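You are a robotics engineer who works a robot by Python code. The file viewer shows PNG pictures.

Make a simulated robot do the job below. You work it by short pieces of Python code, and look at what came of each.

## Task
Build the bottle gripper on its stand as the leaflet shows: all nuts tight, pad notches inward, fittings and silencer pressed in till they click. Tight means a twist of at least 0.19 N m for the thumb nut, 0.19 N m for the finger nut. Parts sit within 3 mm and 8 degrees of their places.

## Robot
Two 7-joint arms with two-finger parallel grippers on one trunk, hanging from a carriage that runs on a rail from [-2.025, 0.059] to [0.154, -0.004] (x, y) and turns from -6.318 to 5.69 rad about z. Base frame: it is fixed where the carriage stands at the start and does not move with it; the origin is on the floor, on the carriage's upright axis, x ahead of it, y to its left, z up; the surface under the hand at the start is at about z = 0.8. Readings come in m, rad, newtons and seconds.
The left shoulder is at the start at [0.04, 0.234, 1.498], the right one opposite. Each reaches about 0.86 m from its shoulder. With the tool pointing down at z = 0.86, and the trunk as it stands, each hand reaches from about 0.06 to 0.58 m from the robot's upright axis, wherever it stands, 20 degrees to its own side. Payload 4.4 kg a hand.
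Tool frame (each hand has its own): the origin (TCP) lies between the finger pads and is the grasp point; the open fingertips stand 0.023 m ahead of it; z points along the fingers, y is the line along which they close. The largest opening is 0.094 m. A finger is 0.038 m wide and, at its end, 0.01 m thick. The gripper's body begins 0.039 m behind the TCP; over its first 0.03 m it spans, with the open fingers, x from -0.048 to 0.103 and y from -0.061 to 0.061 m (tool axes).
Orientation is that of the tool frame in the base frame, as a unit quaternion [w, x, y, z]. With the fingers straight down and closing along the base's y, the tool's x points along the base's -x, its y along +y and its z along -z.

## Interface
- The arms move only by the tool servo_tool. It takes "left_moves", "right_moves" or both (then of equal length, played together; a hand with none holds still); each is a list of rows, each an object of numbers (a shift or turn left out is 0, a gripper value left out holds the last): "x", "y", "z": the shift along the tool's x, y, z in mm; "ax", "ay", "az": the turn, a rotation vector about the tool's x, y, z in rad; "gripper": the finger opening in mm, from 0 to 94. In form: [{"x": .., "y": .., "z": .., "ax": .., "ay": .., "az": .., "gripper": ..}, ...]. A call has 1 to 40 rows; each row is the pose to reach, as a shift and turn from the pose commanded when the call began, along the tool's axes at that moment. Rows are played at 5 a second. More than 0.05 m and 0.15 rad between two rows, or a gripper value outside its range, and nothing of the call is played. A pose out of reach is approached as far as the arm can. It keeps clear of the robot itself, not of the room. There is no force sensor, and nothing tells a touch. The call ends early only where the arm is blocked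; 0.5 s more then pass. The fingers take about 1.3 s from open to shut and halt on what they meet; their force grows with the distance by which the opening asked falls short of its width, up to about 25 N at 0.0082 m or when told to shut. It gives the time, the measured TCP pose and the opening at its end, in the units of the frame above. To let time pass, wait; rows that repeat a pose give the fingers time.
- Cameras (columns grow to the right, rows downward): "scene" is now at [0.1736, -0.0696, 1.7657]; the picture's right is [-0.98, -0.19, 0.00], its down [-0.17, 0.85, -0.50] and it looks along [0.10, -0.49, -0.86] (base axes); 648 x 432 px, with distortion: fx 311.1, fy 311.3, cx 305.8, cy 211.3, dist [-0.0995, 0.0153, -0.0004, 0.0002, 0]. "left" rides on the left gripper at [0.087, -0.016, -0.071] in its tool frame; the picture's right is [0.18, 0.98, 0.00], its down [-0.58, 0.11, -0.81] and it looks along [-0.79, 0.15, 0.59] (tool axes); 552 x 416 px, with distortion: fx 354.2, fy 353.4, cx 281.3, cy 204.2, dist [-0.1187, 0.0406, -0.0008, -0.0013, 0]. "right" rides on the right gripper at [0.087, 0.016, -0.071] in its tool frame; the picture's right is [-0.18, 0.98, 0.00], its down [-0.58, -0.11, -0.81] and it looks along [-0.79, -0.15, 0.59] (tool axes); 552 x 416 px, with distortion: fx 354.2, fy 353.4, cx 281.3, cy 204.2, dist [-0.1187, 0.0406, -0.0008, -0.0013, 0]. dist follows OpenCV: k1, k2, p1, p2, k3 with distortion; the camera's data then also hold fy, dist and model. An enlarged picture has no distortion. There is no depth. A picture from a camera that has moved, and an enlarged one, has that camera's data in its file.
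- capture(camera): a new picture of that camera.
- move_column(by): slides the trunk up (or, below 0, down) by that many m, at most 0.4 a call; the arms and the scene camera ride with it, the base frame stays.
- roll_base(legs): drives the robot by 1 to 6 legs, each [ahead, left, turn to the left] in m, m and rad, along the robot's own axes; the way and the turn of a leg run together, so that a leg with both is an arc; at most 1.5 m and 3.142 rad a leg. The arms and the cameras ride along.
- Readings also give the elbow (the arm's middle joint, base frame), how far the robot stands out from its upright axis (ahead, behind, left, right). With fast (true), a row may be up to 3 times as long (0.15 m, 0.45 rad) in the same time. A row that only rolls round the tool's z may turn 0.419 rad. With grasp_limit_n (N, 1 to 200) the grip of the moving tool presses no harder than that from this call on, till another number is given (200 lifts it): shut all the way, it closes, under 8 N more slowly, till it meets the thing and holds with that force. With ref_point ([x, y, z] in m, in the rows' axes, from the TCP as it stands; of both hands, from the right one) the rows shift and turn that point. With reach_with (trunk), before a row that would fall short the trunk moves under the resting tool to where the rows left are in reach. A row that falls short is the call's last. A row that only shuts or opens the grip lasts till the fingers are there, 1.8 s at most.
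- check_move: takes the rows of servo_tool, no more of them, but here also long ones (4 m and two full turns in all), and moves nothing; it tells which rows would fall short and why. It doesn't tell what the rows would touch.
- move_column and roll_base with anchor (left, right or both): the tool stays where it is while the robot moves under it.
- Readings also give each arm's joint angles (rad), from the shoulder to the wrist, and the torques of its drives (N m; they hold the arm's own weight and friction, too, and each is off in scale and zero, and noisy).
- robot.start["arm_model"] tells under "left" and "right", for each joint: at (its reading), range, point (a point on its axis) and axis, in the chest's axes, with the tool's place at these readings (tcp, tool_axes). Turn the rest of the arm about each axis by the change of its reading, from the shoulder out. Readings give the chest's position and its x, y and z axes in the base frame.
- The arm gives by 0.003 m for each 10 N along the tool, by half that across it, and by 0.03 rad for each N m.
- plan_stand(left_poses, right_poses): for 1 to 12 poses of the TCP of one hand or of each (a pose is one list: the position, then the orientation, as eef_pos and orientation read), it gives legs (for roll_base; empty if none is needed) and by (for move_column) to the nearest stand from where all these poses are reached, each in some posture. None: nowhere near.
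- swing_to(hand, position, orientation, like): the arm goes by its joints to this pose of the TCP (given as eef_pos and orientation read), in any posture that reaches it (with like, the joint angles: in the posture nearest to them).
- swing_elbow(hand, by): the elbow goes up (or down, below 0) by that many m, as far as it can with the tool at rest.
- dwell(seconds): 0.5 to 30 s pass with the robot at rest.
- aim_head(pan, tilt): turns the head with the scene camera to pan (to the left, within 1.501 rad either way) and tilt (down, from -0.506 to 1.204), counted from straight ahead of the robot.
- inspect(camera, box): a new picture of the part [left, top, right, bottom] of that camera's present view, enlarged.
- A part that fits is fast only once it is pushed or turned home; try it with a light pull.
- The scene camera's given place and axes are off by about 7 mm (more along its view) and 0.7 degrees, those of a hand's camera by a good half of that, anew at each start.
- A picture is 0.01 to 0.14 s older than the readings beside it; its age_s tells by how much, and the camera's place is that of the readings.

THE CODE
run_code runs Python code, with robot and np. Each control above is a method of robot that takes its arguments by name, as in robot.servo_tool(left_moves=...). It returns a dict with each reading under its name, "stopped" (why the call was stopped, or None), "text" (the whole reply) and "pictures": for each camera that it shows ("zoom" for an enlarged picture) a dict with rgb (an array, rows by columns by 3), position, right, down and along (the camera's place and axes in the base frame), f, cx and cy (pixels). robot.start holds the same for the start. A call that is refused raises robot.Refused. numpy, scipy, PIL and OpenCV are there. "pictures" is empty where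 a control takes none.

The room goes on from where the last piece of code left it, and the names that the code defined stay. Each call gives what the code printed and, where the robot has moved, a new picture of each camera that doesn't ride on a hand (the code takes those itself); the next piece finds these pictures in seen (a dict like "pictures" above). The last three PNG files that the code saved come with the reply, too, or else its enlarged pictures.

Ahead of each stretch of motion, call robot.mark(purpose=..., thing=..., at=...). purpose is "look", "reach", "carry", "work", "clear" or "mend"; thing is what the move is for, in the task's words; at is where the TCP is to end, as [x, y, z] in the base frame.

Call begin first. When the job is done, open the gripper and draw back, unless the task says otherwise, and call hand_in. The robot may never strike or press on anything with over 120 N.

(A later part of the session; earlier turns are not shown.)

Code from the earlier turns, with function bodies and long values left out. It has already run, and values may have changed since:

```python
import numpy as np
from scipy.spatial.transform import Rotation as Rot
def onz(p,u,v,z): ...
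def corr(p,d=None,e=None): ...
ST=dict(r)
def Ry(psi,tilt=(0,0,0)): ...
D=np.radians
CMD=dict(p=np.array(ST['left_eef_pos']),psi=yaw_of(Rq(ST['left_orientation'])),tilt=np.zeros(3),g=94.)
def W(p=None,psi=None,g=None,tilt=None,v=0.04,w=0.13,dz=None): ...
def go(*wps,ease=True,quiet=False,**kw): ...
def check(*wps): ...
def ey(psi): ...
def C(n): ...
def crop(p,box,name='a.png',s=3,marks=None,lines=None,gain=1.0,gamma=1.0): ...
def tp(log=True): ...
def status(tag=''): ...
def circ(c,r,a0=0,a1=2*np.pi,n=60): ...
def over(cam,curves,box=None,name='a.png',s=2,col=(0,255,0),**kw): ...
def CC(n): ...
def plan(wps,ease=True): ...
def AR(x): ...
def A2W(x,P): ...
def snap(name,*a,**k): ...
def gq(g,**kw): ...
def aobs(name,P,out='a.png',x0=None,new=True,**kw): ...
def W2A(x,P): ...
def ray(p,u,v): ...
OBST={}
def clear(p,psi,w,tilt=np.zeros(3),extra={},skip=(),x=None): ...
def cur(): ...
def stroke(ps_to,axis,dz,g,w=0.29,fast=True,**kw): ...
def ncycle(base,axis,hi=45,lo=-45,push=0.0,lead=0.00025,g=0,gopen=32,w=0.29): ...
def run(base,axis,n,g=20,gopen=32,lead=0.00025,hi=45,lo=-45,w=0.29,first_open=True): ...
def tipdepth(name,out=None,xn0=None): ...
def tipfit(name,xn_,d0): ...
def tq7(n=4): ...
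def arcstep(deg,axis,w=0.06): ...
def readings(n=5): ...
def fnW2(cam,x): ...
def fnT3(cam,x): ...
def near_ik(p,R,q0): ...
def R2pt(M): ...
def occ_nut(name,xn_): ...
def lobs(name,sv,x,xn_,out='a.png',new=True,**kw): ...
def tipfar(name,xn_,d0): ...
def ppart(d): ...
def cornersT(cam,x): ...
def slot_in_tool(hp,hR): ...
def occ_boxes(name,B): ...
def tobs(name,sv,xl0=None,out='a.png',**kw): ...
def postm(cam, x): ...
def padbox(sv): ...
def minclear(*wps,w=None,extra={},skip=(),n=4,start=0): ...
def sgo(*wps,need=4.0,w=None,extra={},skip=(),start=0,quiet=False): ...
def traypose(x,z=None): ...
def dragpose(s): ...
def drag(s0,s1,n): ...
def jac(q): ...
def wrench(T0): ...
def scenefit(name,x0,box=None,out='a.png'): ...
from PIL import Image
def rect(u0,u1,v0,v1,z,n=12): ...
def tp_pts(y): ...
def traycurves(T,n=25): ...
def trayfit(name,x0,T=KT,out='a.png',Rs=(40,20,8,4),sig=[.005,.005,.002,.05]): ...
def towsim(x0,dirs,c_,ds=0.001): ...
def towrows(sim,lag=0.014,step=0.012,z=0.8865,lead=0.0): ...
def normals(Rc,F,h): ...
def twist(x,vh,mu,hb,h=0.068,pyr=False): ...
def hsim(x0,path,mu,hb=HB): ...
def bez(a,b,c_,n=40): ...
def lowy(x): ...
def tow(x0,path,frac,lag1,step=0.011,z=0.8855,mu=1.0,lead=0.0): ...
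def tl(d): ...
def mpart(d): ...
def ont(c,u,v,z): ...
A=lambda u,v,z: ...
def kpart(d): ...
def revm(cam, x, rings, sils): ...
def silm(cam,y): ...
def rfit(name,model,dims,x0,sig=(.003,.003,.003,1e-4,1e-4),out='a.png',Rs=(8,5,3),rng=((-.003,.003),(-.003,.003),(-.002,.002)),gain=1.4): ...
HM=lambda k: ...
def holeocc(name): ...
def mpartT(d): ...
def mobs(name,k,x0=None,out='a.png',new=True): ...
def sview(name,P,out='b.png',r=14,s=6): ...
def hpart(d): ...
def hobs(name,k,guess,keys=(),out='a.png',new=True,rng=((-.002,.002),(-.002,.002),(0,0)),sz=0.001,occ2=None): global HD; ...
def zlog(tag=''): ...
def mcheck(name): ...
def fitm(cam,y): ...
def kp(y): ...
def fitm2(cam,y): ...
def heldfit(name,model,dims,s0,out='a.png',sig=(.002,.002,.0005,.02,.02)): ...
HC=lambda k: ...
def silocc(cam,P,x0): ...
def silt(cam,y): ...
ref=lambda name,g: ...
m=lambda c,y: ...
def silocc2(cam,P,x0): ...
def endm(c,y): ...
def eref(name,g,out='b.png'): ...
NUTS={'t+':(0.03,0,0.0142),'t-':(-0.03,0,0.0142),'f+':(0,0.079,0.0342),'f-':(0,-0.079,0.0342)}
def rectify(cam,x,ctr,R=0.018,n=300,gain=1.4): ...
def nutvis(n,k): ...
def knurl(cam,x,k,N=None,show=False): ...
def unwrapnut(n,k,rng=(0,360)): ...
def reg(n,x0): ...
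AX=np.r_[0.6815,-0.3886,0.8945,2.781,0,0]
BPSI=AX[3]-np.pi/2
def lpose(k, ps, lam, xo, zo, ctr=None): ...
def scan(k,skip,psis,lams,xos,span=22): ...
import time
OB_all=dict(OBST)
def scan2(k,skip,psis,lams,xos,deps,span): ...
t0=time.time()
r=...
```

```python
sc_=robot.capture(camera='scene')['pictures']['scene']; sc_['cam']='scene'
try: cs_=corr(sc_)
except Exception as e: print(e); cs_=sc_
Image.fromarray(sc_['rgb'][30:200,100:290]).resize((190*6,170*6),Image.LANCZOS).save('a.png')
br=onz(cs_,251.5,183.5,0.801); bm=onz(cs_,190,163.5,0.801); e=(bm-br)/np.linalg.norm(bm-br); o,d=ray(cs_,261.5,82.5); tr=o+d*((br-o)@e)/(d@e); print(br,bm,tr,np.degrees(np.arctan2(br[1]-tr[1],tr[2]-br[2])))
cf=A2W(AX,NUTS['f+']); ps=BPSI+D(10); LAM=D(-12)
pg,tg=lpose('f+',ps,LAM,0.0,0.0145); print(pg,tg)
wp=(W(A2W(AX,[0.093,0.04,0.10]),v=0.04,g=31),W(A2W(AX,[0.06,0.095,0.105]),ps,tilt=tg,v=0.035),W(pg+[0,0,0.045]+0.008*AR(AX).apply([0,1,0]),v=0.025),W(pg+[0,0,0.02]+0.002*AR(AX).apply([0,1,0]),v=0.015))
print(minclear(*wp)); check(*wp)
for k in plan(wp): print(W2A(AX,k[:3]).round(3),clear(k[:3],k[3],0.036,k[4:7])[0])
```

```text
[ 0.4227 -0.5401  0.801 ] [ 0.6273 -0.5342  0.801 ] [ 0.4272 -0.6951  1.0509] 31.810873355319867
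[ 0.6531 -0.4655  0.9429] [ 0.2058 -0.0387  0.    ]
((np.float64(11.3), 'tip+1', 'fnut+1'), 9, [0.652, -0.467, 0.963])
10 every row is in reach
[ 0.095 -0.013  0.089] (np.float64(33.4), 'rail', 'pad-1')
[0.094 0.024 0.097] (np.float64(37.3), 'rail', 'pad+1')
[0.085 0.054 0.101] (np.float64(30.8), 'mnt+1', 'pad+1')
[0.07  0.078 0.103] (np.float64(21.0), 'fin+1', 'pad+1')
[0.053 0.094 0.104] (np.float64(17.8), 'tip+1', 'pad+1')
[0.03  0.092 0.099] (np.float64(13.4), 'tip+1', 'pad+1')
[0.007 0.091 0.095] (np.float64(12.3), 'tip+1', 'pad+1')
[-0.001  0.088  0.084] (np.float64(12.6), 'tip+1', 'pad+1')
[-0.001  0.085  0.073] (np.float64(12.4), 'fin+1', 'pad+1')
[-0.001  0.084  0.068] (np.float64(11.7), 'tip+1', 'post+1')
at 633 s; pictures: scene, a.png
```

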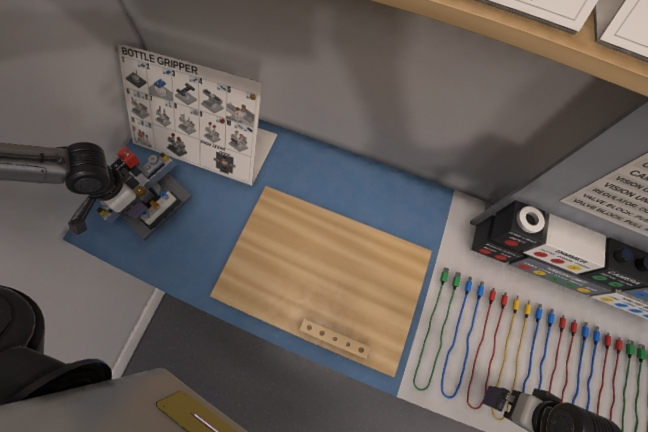

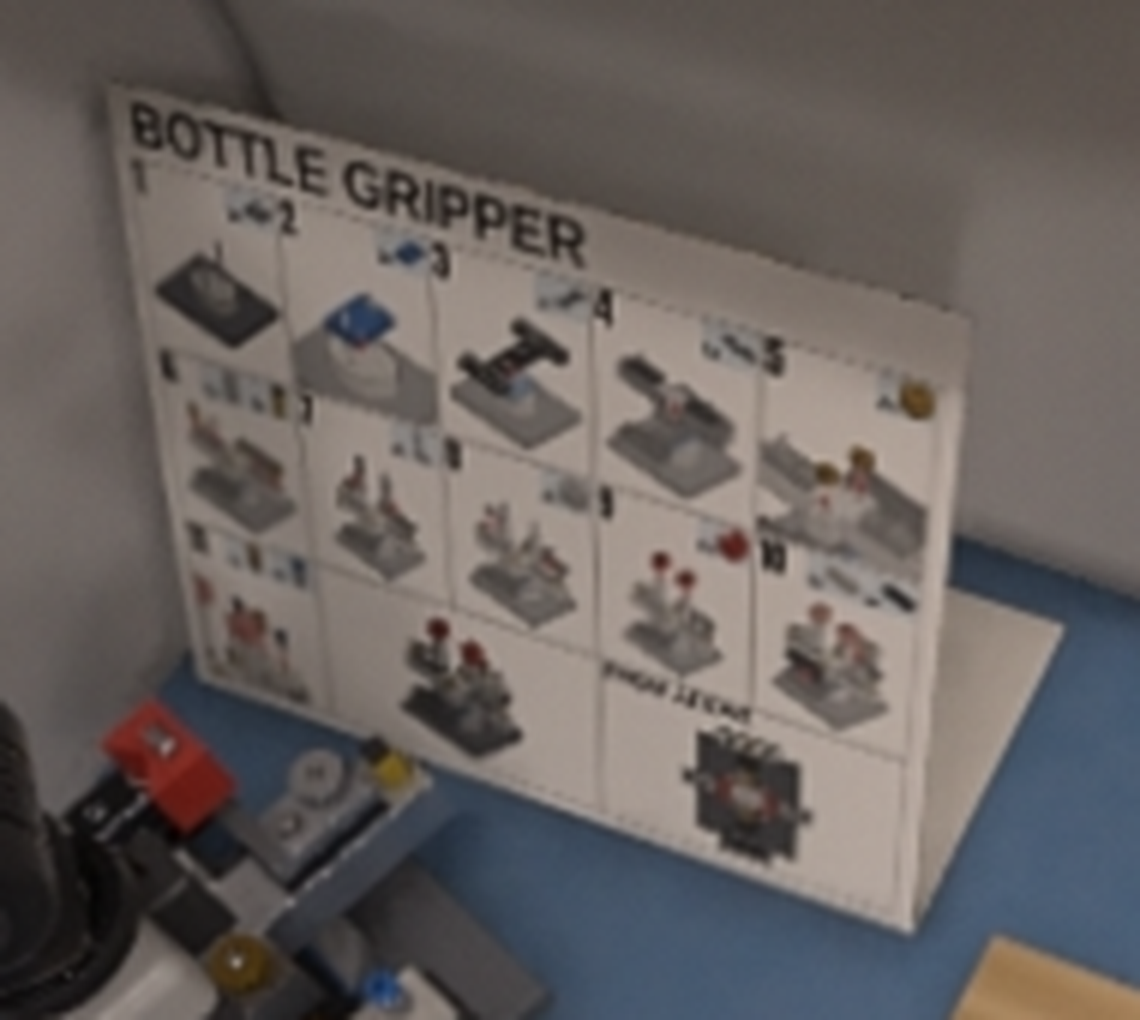

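```python
robot.mark(purpose='mend',thing='finger nut',at=pg.tolist())
sgo(*wp,need=8)
print('measured in asm',W2A(AX,tp()[0]).round(4),'commanded',W2A(AX,CMD['p']).round(4))
s,x=aobs('J1',np.array(NUTS['f+']),out='a.png')
sview('S15',cf,r=20,s=4)
```

```text
least clearance ((np.float64(11.3), 'tip+1', 'fnut+1'), 9, [0.652, -0.467, 0.963])
 t=635.3 pos=[ 0.6528 -0.4665  0.9642] err_mm=[0.4  0.87 1.32] psi=79.3 dpsi=0.14 tilt=[ 0.2075 -0.0355] w=0.0304
   q=[0.852, 1.365, -1.466, 1.492, 1.503, -1.171, 0.145] tau=[13.66, 18.42, 9.1, 0.43, -0.02, -0.14, -0.02] stop=None
measured in asm [-0.0006  0.083   0.0697] commanded [-0.0005  0.084   0.0684]
J1 (1271, 2402, 3)
fit [ 0.6803 -0.3882  0.8948  2.7855  0.0009  0.0012] sd [0.07 0.09 0.18 1.13 0.9  0.76] {'inl': 64, 'n': 105, 'med': 0.9242849775757379}
J1 target in tool [-2.09 -0.52 34.2 ] asm yaw - tool yaw -9.74 z lag mm -0.3
S15 (440, 655, 3)
at 635 s; pictures: scene, a.png, b.png
```

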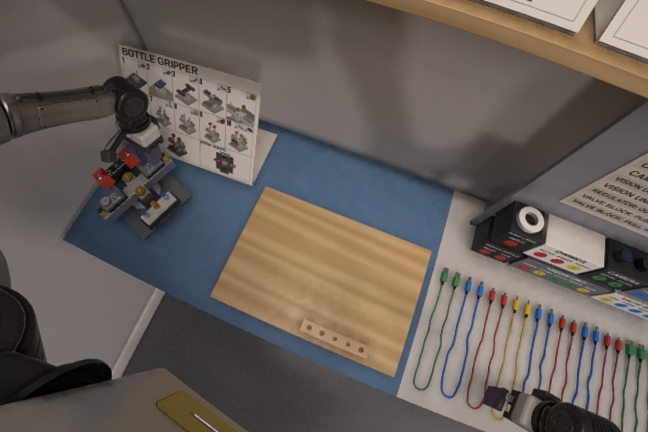

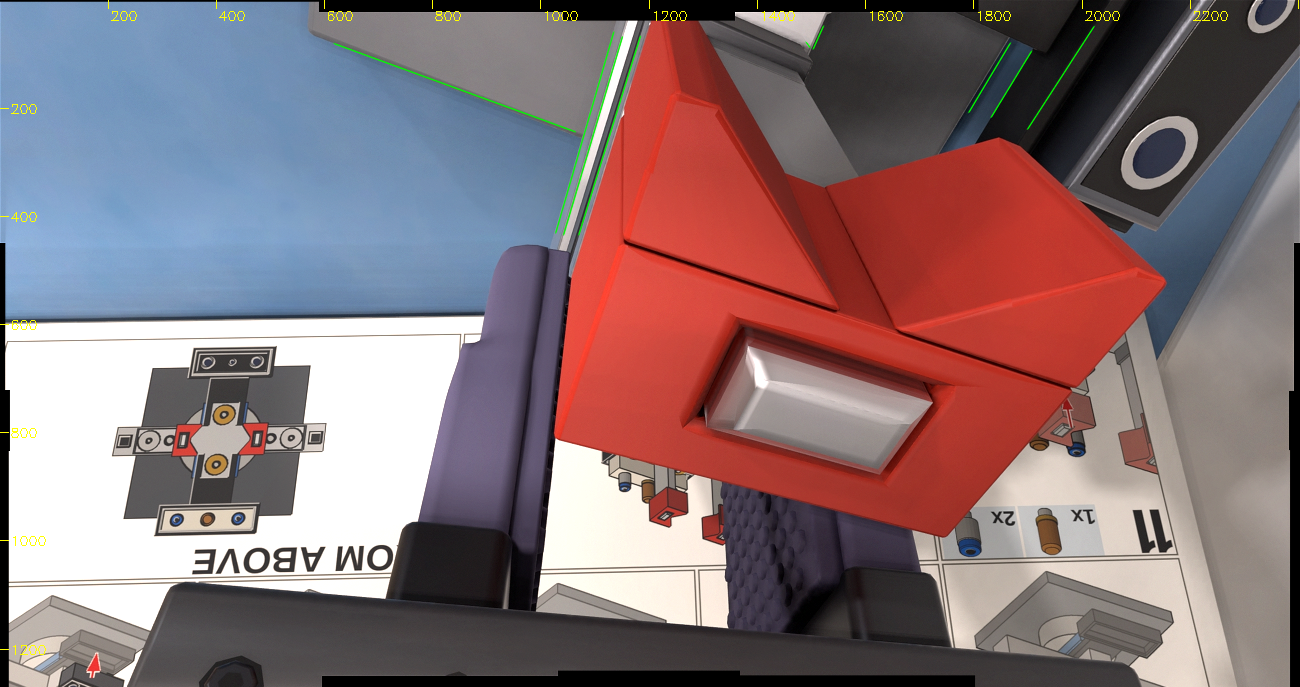

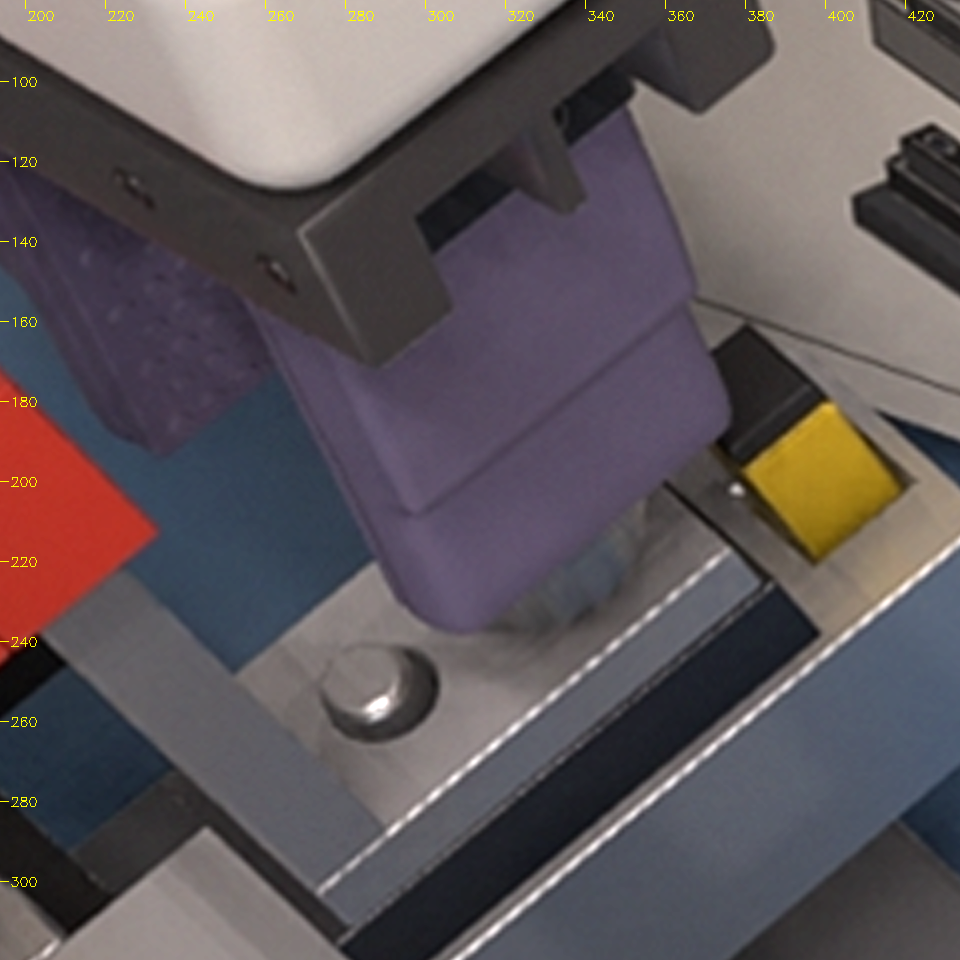

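```python
cfc=A2W(x,NUTS['f+']); print((cfc-cf)*1000)
cfc=cf+0.7*(cfc-cf); 
def npose(ps,lam,xo,dep,ctr): 
    p,t=lpose(None,ps,lam,xo,0.0225-dep,ctr); return p,t
pg,tg=npose(ps,LAM,0.0,0.008,cfc)
sgo(W(pg,v=0.007),need=2.5,skip=('fnut+1','stud+1'))
print('measured in asm',W2A(AX,tp()[0]).round(4),'commanded',W2A(AX,CMD['p']).round(4))
TQ0=np.array(ST['left_joint torques'])
gq(0); status(); w0=ST['left_gripper_width']
sview('S16',cf,r=20,s=4)
```

```text
[-0.8344  0.2364  0.2926]
least clearance ((np.float64(4.4), 'tip-1', 'foot+1'), 4, [0.652, -0.465, 0.943])
 t=636.6 pos=[ 0.6524 -0.4652  0.9422] err_mm=[-0.11  0.14 -0.91] psi=79.3 dpsi=0.09 tilt=[ 0.2064 -0.0353] w=0.0304
   q=[0.82, 1.332, -1.475, 1.449, 1.499, -1.131, 0.134] tau=[13.74, 19.3, 8.8, 0.47, 0.02, -0.15, -0.02] stop=None
measured in asm [0.0002 0.0819 0.0477] commanded [0.0001 0.082  0.0486]
 t=637.6 pos=[ 0.6523 -0.4655  0.943 ] err_mm=[-0.2  -0.22 -0.08] psi=79.3 dpsi=-0.03 tilt=[ 0.2057 -0.0338] w=0.0237
   q=[0.82, 1.332, -1.473, 1.447, 1.501, -1.131, 0.133] tau=[13.42, 20.3, 8.36, -1.25, -0.18, -0.29, -0.08] stop=None
S16 (440, 655, 3)
at 638 s; pictures: scene, b.png
```

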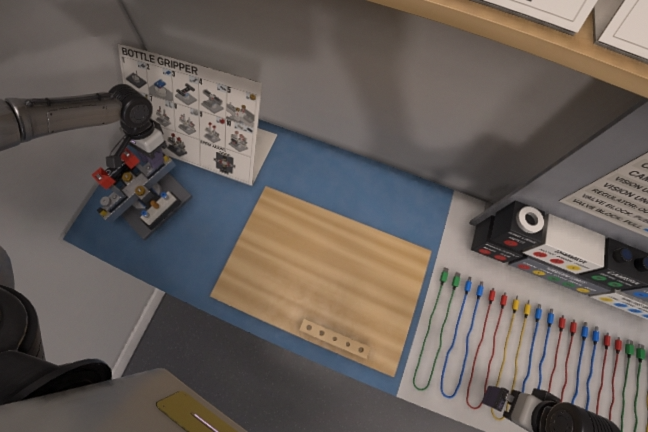

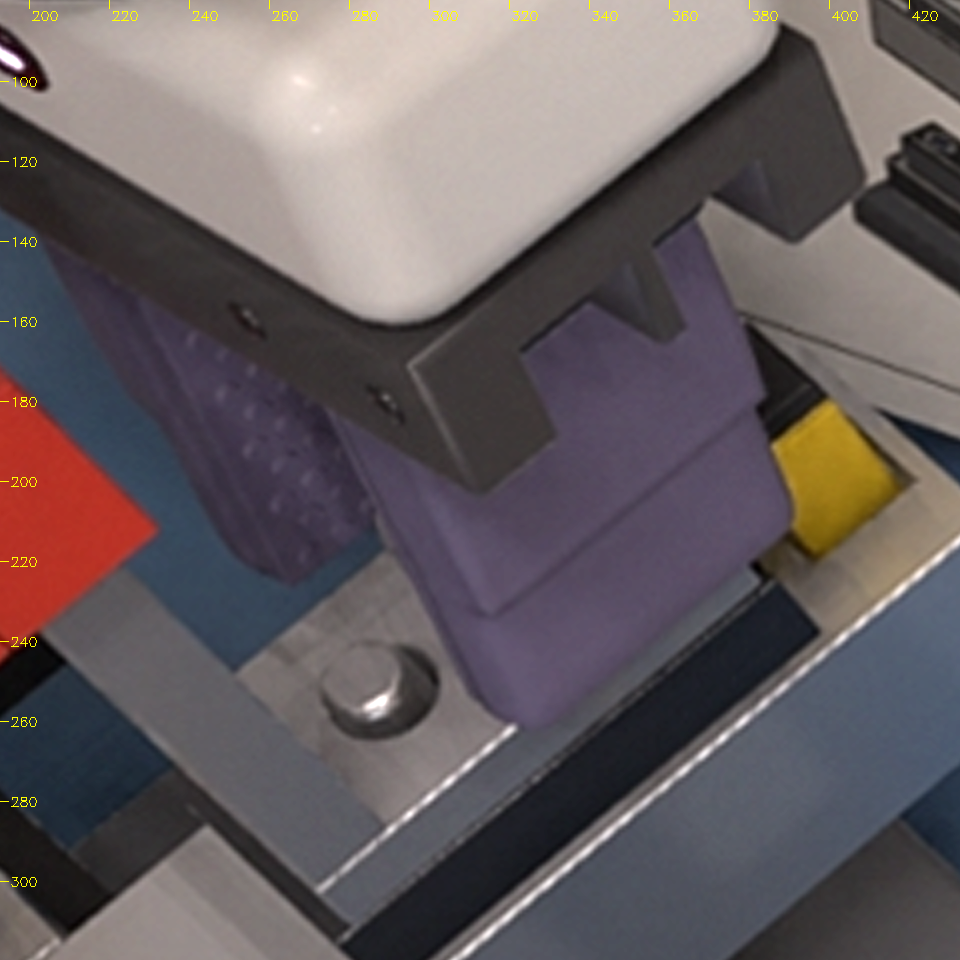

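```python
def turn(deg,lam,xo,dep,ctr,skip,need=1.5,n=2):
    ps1=CMD['psi']-D(deg); wps=[]
    for f in np.arange(1,n+1)/n:
        a=CMD['psi']+(ps1-CMD['psi'])*f; p,t=npose(a,lam,xo,dep,ctr); wps.append(W(p,a,tilt=t,v=0.02,w=D(deg)/n*1.3))
    m=minclear(*wps,w=0.024,skip=skip)
    if m[0][0]<need: raise RuntimeError(str(m))
    go(*wps,quiet=True,ease=False)
    T=-(ST['left_joint torques'][6]+0.06)/np.cos(lam); p,R=tp()
    print(f"psi {np.degrees(CMD['psi']-BPSI):.0f} q7 {np.degrees(ST['left_joint angles'][6]):.1f} twist {T:.2f} w {ST['left_gripper_width']} err {((p-CMD['p'])*1000).round(1)} clear {m[0]}"); return T
H=[]
for i in range(4):
    H.append(turn(5,LAM,0.0,0.008,cfc,('fnut+1','stud+1')))
    if H[-1]>0.5 or (len(H)>1 and H[-1]+H[-2]>0.86) or ST['left_gripper_width']-w0>0.0011: break
```

```text
psi 5 q7 4.0 twist 0.06 w 0.0234 err [-0.8 -1.2 -1.1] clear (np.float64(3.4), 'tip+1', 'foot+1')
psi 0 q7 0.3 twist -0.11 w 0.0226 err [ 0.5  0.9 -0.9] clear (np.float64(3.7), 'tip+1', 'foot+1')
psi -5 q7 -2.4 twist 0.43 w 0.0223 err [-1.2  0.4 -0.5] clear (np.float64(3.6), 'tip-1', 'foot+1')
psi -10 q7 -6.2 twist 0.31 w 0.0225 err [ 0.4  1.3 -0.8] clear (np.float64(3.4), 'tip+1', 'sensor+1')
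at 641 s; pictures: scene
```

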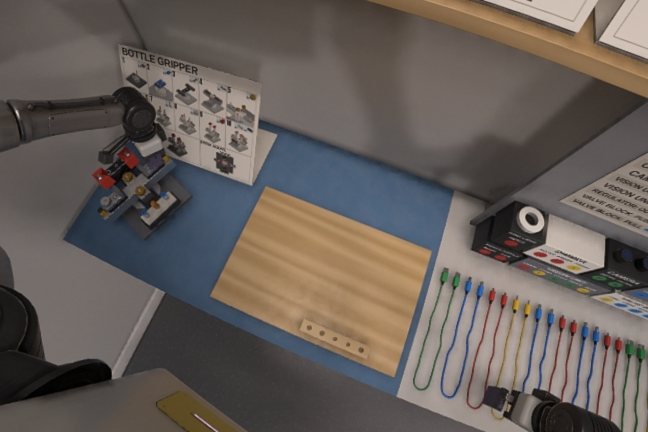

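```python
H.append(turn(5,LAM,0.0,0.008,cfc,('fnut+1','stud+1')))
print(ST['left_joint torques'],wrench(TQ0).round(2))
sview('S17',cf,r=20,s=4)
```

```text
psi -15 q7 -10.3 twist 0.58 w 0.0222 err [ 0.1 -0.2 -0.2] clear (np.float64(1.9), 'tip+1', 'sensor+1')
[16.88, 18.12, 10.67, -0.84, -0.43, 0.2, -0.63] [  2.93 -11.31  -1.69   1.51   0.49  -0.35]
S17 (440, 655, 3)
at 642 s; pictures: scene, b.png
```

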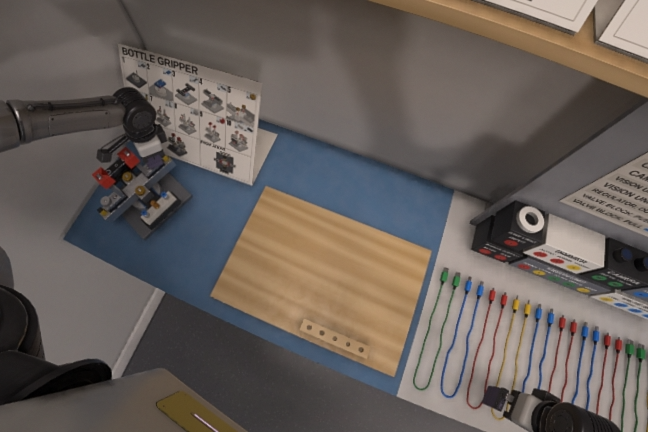

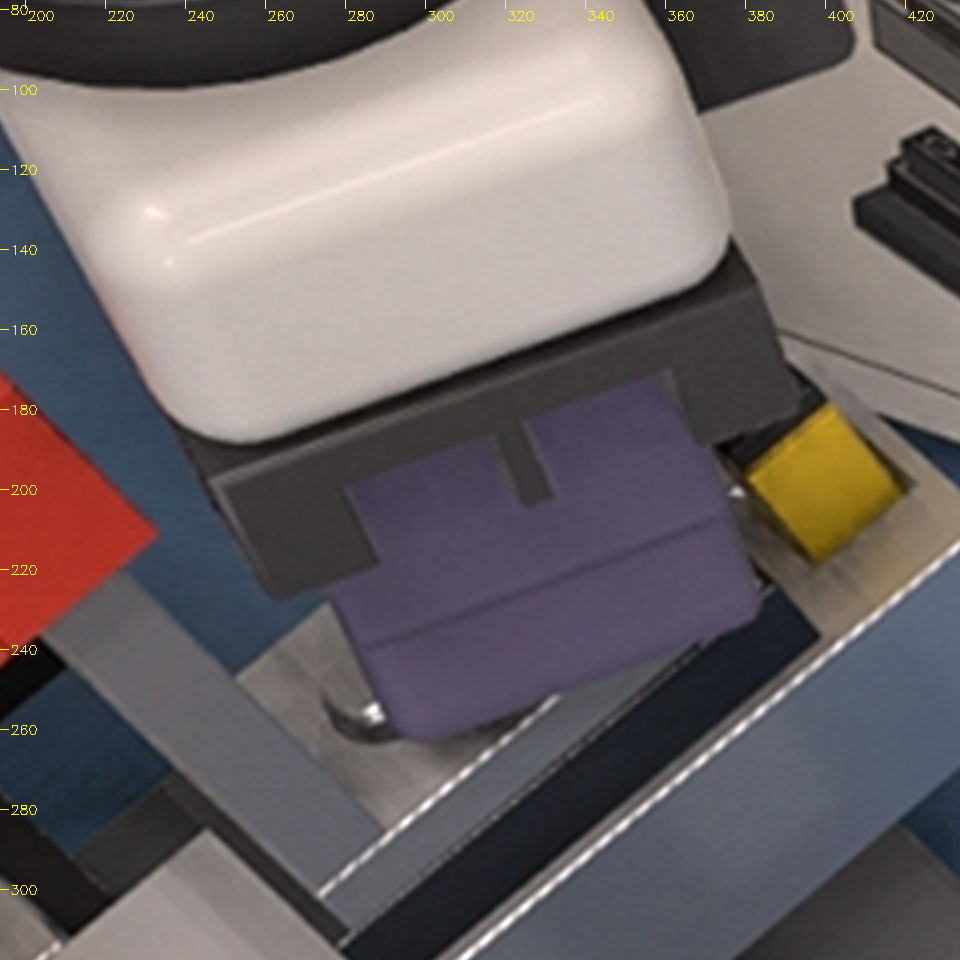

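```python
robot.mark(purpose='clear',thing='finger nut',at=A2W(AX,[0,0.09,0.095]).tolist())
gq(32); status()
ct_=A2W(AX,NUTS['t+']); LT=D(45); ps2=BPSI+D(102)
pg2,tg2=npose(ps2,LT,0.011,0.0078,ct_); ax2=Ry(ps2,tg2).apply([0,0,-1])
ev_=AR(AX).apply([0,1,0])
up=(W(CMD['p']+[0,0,0.02]+0.002*ev_,v=0.012),W(CMD['p']+[0,0,0.047]+0.009*ev_,v=0.02))
wp=(W(A2W(AX,[0.07,0.095,0.11]),BPSI+D(5),v=0.035),W(A2W(AX,[0.125,0.04,0.11]),BPSI+D(60),tilt=0.45*tg2,v=0.035,w=0.12),W(pg2+0.075*ax2,ps2,tilt=tg2,v=0.035,w=0.12),W(pg2+0.03*ax2,v=0.018))
print(minclear(*up,skip=('fnut+1','stud+1')),minclear(*up,*wp,start=4)); check(*up,*wp)
for k in plan(up+wp): print(W2A(AX,k[:3]).round(3),np.degrees(k[3]).round(),clear(k[:3],k[3],0.032,k[4:7])[0])
```

```text
t=643.4 pos=[ 0.651  -0.4662  0.9419] err_mm=[-0.28 -1.39 -1.19] psi=54.3 dpsi=0.30 tilt=[ 0.1684 -0.1207] w=0.0314
   q=[0.819, 1.337, -1.478, 1.504, 1.374, -1.127, -0.188] tau=[13.39, 18.12, 8.96, 0.63, -0.02, -0.11, -0.02] stop=None
((np.float64(5.0), 'tip+1', 'sensor+1'), 0, [0.651, -0.465, 0.944]) ((np.float64(11.8), 'tip-1', 'post+1'), 24, [0.63, -0.374, 0.948])
25 every row is in reach
[0.001 0.083 0.055] 54.0 (np.float64(3.2), 'tip+1', 'fnut+1')
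[0.001 0.084 0.067] 54.0 (np.float64(9.9), 'tip+1', 'fnut+1')
[0.001 0.088 0.085] 54.0 (np.float64(10.9), 'tip-1', 'pad+1')
[0.013 0.092 0.098] 58.0 (np.float64(15.4), 'tip-1', 'pad+1')
[0.039 0.093 0.103] 65.0 (np.float64(20.2), 'tip+1', 'pad+1')
[0.064 0.095 0.109] 73.0 (np.float64(26.4), 'tip+1', 'pad+1')
[0.075 0.09  0.11 ] 79.0 (np.float64(31.9), 'fin+1', 'pad+1')
[0.082 0.083 0.11 ] 86.0 (np.float64(37.7), 'fin+1', 'pad+1')
[0.088 0.077 0.11 ] 93.0 (np.float64(42.0), 'fin+1', 'pad+1')
[0.095 0.07  0.11 ] 99.0 (np.float64(43.5), 'fin+1', 'pad+1')
[0.101 0.064 0.11 ] 106.0 (np.float64(46.1), 'tip+1', 'pad+1')
[0.108 0.057 0.11 ] 112.0 (np.float64(51.5), 'tip+1', 'pad+1')
[0.114 0.051 0.11 ] 119.0 (np.float64(58.3), 'tip+1', 'pad+1')
[0.121 0.044 0.11 ] 125.0 (np.float64(65.0), 'tip+1', 'silencer')
[0.123 0.038 0.109] 132.0 (np.float64(63.3), 'tip+1', 'silencer')
[0.117 0.034 0.105] 138.0 (np.float64(57.4), 'tip+1', 'silencer')
[0.111 0.03  0.102] 144.0 (np.float64(51.7), 'tip+1', 'silencer')
[0.106 0.026 0.098] 150.0 (np.float64(45.2), 'tip-1', 'fit1')
[0.1   0.022 0.095] 155.0 (np.float64(40.3), 'tip-1', 'fit1')
[0.094 0.018 0.091] 161.0 (np.float64(36.3), 'tip+1', 'silencer')
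[0.088 0.014 0.088] 167.0 (np.float64(31.7), 'tip+1', 'silencer')
[0.08  0.011 0.081] 171.0 (np.float64(24.7), 'tip+1', 'silencer')
[0.068 0.008 0.068] 171.0 (np.float64(20.0), 'tip+1', 'silencer')
[0.058 0.006 0.058] 171.0 (np.float64(13.4), 'tip-1', 'post+1')
[0.053 0.005 0.054] 171.0 (np.float64(11.8), 'tip-1', 'post+1')
at 643 s; pictures: scene
```

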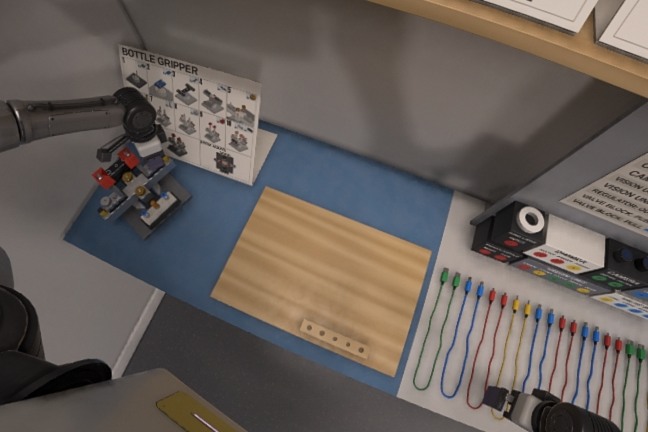

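```python
sgo(*up,need=4,skip=('fnut+1','stud+1'),quiet=True)
robot.mark(purpose='mend',thing='thumb nut',at=pg2.tolist())
sgo(*wp,need=9)
print('measured in asm',W2A(AX,tp()[0]).round(4),'commanded',W2A(AX,CMD['p']).round(4),ST['left_elbow'])
s,x=aobs('J2',np.array(NUTS['t+']),out='a.png')
xs=scenefit('S18',AX,out='b.png')
print({k:knurl(C('S18'),xs,k,18)[0][18] for k in NUTS})
```

```text
least clearance ((np.float64(5.0), 'tip+1', 'sensor+1'), 0, [0.651, -0.465, 0.944])
least clearance ((np.float64(11.8), 'tip-1', 'post+1'), 21, [0.63, -0.374, 0.948])
 t=649.8 pos=[ 0.6309 -0.3747  0.9486] err_mm=[ 1.02 -0.3   0.56] psi=171.3 dpsi=0.15 tilt=[-0.1022 -0.7003] w=0.0314
   q=[0.595, 1.349, -1.522, 1.967, 0.461, -1.539, 2.656] tau=[9.41, 19.64, 6.79, 3.01, -0.32, -0.54, -0.12] stop=None
measured in asm [0.0522 0.0049 0.0541] commanded [0.0533 0.005  0.0536] [0.7106, -0.224, 1.2874]
J2 (1271, 2402, 3)
fit [ 0.6794 -0.388   0.8949  2.778  -0.0015  0.0016] sd [0.05 0.03 0.02 0.8  0.33 0.5 ] {'inl': 132, 'n': 199, 'med': 0.6585412810728866}
J2 target in tool [12.23  0.34 42.86] asm yaw - tool yaw -12.17 z lag mm -0.4
S18 (922, 996, 3)
fit [ 0.6806 -0.3883  2.7722] sd [0.17 0.06 1.84] {'inl': 167, 'n': 181, 'med': 0.38231944025909237}
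stand [ 0.6806 -0.3883] 158.8
{'t+': (0.143, 13.3, np.float64(0.62)), 't-': (0.14, 5.6, np.float64(0.57)), 'f+': (0.008, 7.8, np.float64(1.0)), 'f-': (0.046, 13.7, np.float64(1.0))}
at 650 s; pictures: scene, a.png, b.png
```

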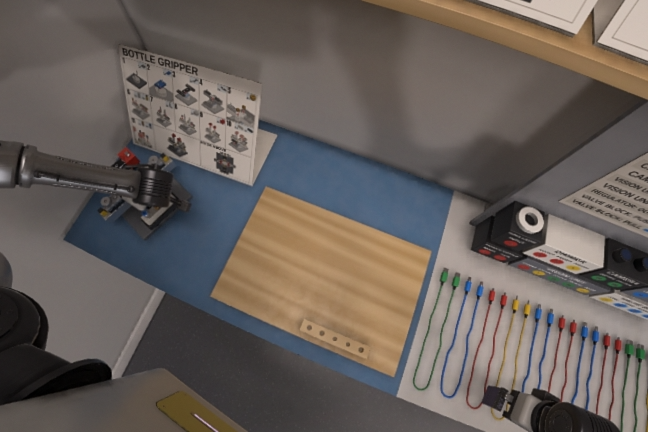

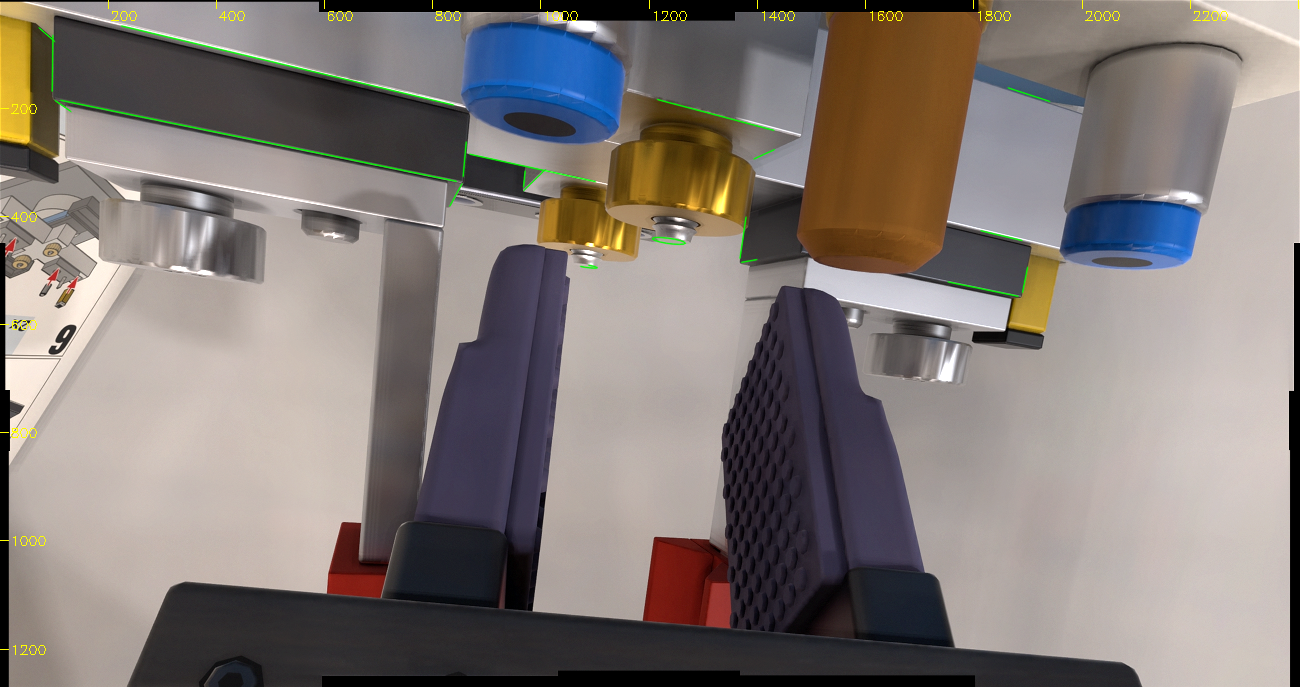

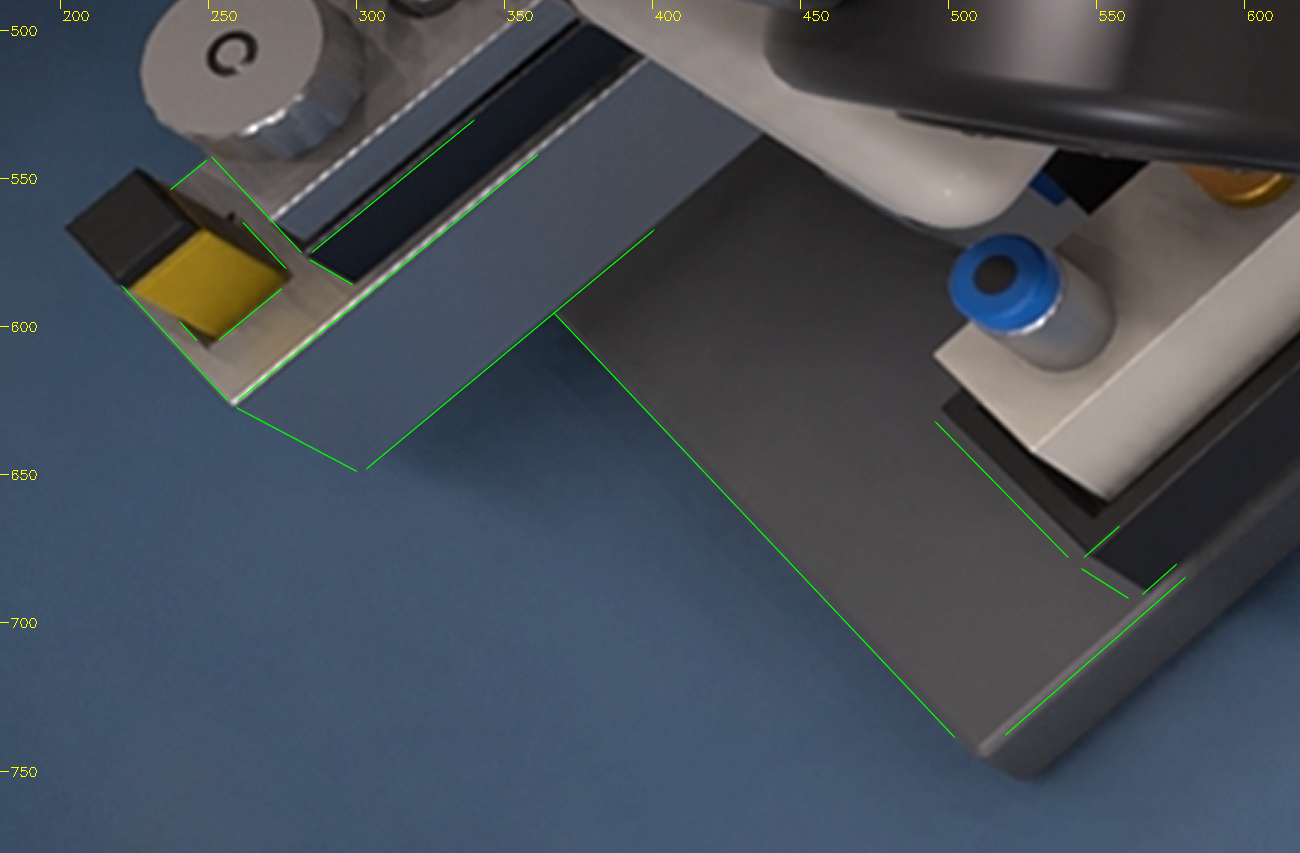

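```python
ctc=A2W(x,NUTS['t+']); print((ctc-ct_)*1000)
ctc=ct_+0.8*(ctc-ct_)
pg2,tg2=npose(ps2,LT,0.011,0.0078,ctc)
sgo(W(pg2,v=0.009),need=2.5,skip=('tnut+1',))
print('measured in asm',W2A(AX,tp()[0]).round(4),'commanded',W2A(AX,CMD['p']).round(4))
TQ0=np.array(ST['left_joint torques'])
s,x3=aobs('J3',np.array(NUTS['t+']),out='a.png',x0=x)
over(CC('J3'),[A2W(x3,circ(np.array(NUTS['t+'])-[0,0,dz],0.0125)) for dz in (0,0.010)],box=[900,300,1600,850],s=1.8,name='b.png',gain=1.5);
```

```text
[-2.0963  0.6627  0.4364]
least clearance ((np.float64(3.3), 'tip+1', 'lugs'), 4, [0.649, -0.377, 0.927])
 t=651.3 pos=[ 0.6485 -0.3767  0.9291] err_mm=[-0.66  0.4   1.87] psi=171.3 dpsi=0.15 tilt=[-0.1029 -0.6993] w=0.0314
   q=[0.63, 1.34, -1.597, 1.894, 0.452, -1.461, 2.665] tau=[9.39, 18.58, 6.45, 2.12, -0.32, -0.56, -0.09] stop=None
measured in asm [0.0351 0.0005 0.0346] commanded [0.0343 0.0006 0.0327]
J3 (1271, 2402, 3)
fit [ 0.679  -0.3896  0.8932  2.7758 -0.0012  0.0025] sd [0.27 0.12 0.04 2.65 0.5  0.73] {'inl': 85, 'n': 108, 'med': 0.3117195617676114}
J3 target in tool [12.47 -1.5  15.48] asm yaw - tool yaw -12.3 z lag mm 1.3
at 651 s; pictures: scene, a.png, b.png
```

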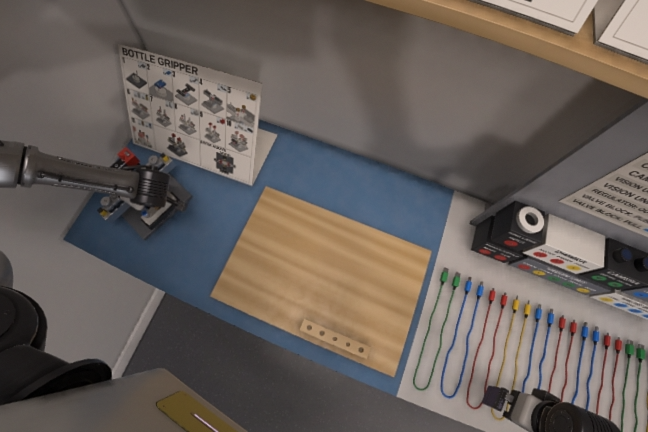

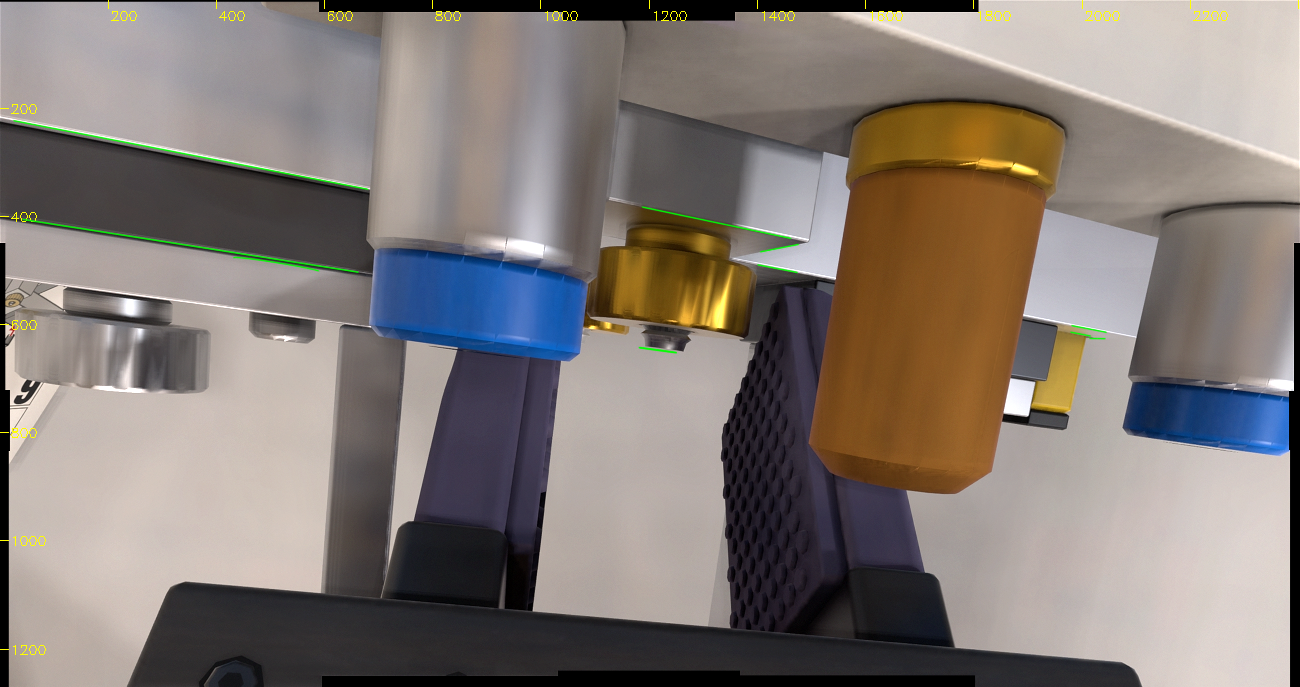

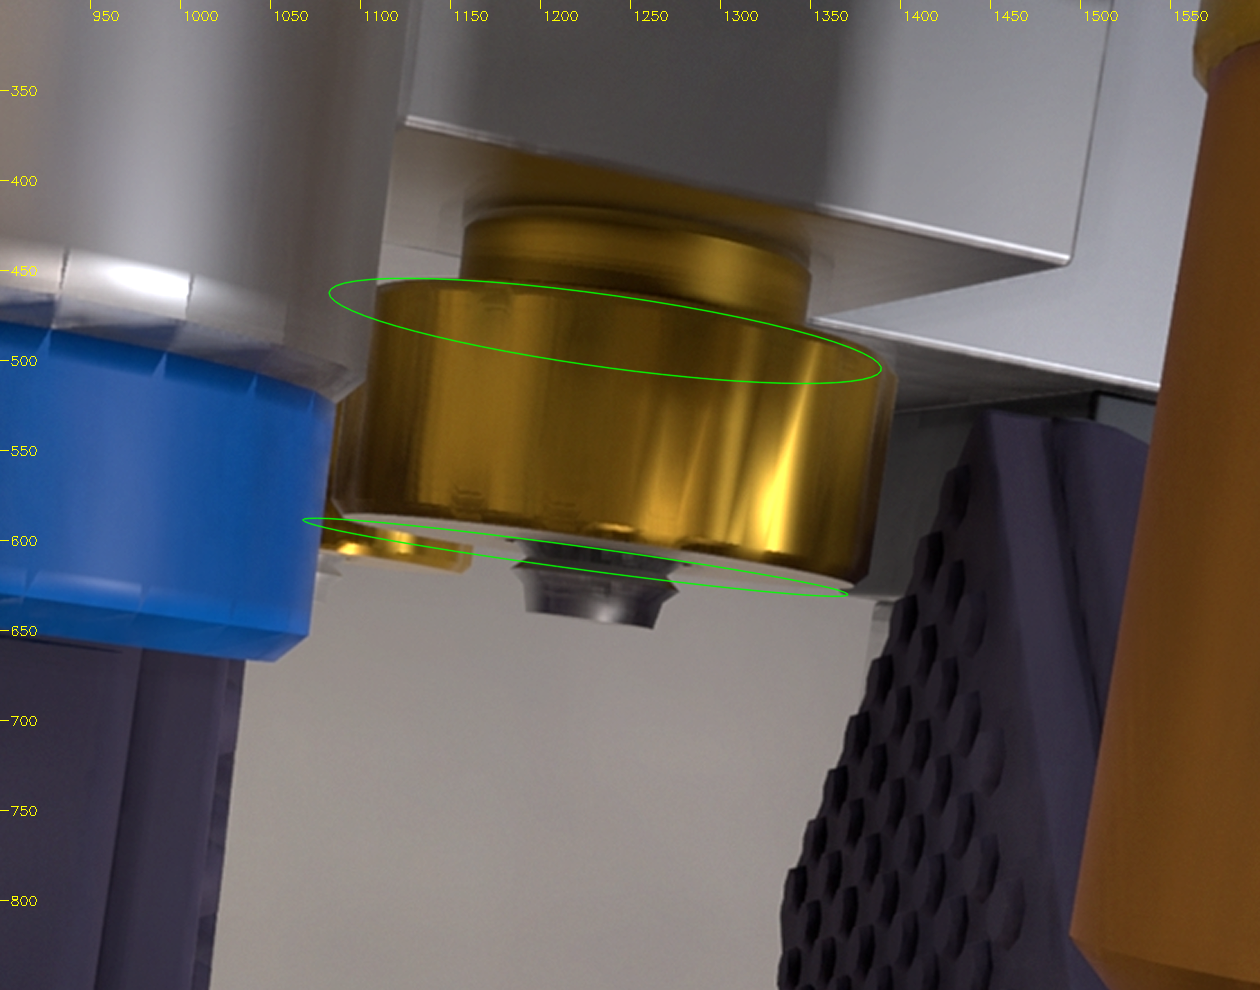

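```python
ctc=ctc+np.array([0,0,-0.0014])-0.0004*ey(ps2)
pg2,tg2=npose(ps2,LT,0.011,0.0078,ctc)
sgo(W(pg2,v=0.002),need=1.5,skip=('tnut+1',))
TQ0=np.array(ST['left_joint torques'])
gq(0); status(); w0=ST['left_gripper_width']
def turn2(deg,lam,xo,dep,ctr,skip,need=1.5):
    a=CMD['psi']-D(deg); p,t=npose(a,lam,xo,dep,ctr); wps=[W(p,a,tilt=t,v=0.02,w=D(deg)*0.7)]
    m=minclear(*wps,w=0.024,skip=skip)
    if m[0][0]<need: raise RuntimeError(str(m))
    go(*wps,quiet=True,ease=False); p,R=tp(); Wr=wrench(TQ0); Mn=Wr[3:]+np.cross(p-(ctr-[0,0,0.005]),Wr[:3])
    print(f"psi {np.degrees(CMD['psi']-BPSI):.0f} tau567 {(np.array(ST['left_joint torques'])-TQ0)[4:].round(2)} Mz {-Mn[2]:.2f} F {Wr[:3].round(1)} w {ST['left_gripper_width']} err {((p-CMD['p'])*1000).round(1)} clear {m[0]}"); return -Mn[2]
for i in range(3): turn2(5,LT,0.011,0.0078,ctc,('tnut+1',))
snap('J4',save=None); crop('J4',[900,300,1600,850],'a.png',1.8,gain=1.5);
```

```text
least clearance ((np.float64(2.0), 'tip+1', 'lugs'), 0, [0.649, -0.377, 0.926])
 t=651.7 pos=[ 0.6483 -0.377   0.9261] err_mm=[-0.79  0.46  0.29] psi=171.3 dpsi=0.29 tilt=[-0.1027 -0.699 ] w=0.0314
   q=[0.628, 1.337, -1.597, 1.888, 0.452, -1.459, 2.665] tau=[9.64, 18.66, 6.57, 1.98, -0.38, -0.55, -0.01] stop=None
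 t=652.7 pos=[ 0.6484 -0.3767  0.926 ] err_mm=[-0.69  0.76  0.22] psi=171.3 dpsi=0.26 tilt=[-0.1022 -0.6991] w=0.0237
   q=[0.628, 1.337, -1.597, 1.888, 0.452, -1.459, 2.665] tau=[10.55, 19.04, 6.5, 2.49, -0.51, -0.56, 0.01] stop=None
psi 97 tau567 [ 0.04 -0.09 -0.13] Mz 0.27 F [1.  1.9 3.4] w 0.0233 err [-0.2  0.5  2.5] clear (np.float64(1.6), 'tip+1', 'lugs')
psi 92 tau567 [ 0.03  0.4  -0.04] Mz 0.37 F [ 0.5  1.8 -0.4] w 0.023 err [0.  0.2 2.1] clear (np.float64(1.6), 'tip+1', 'lugs')
psi 87 tau567 [-0.25  0.55 -0.32] Mz 0.74 F [0.6 1.5 0. ] w 0.0225 err [0.  0.1 1.5] clear (np.float64(1.7), 'tip+1', 'lugs')
J4 (1271, 2402, 3)
at 655 s; pictures: scene, a.png
```

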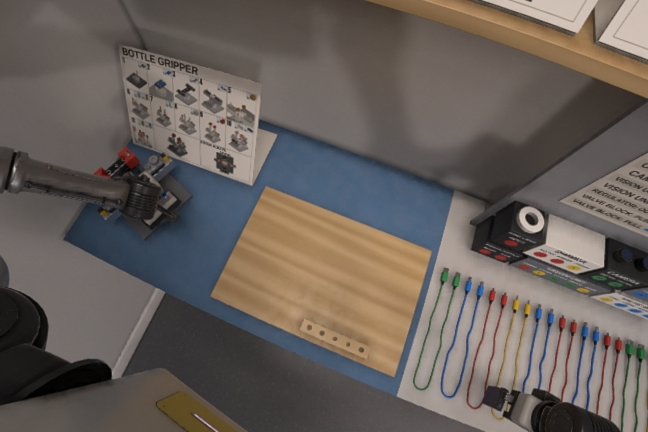

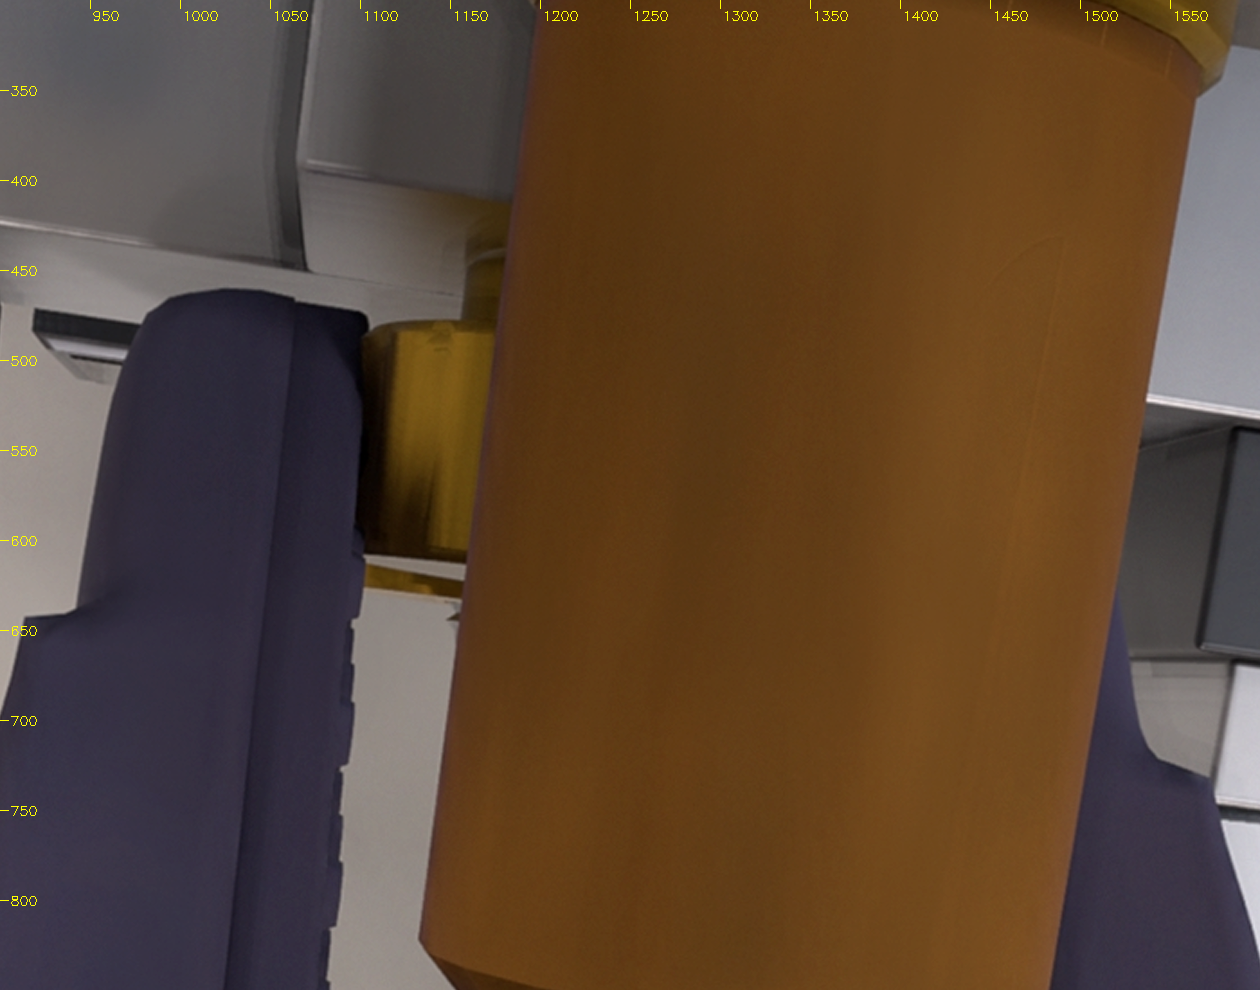

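```python
for i in range(2):
    m_=turn2(5,LT,0.011,0.0078,ctc,('tnut+1',)); t7=-(ST['left_joint torques'][6]+0.07)/np.cos(LT); print('by tau7',round(t7,2))
    if t7>0.5 or ST['left_gripper_width']>0.0231: break
```

```text
psi 82 tau567 [-0.54  0.64 -0.5 ] Mz 1.23 F [1.3 2.9 0.5] w 0.0225 err [0.4 0.1 1.1] clear (np.float64(1.6), 'tip+1', 'lugs')
by tau7 0.62
at 655 s; pictures: scene
```

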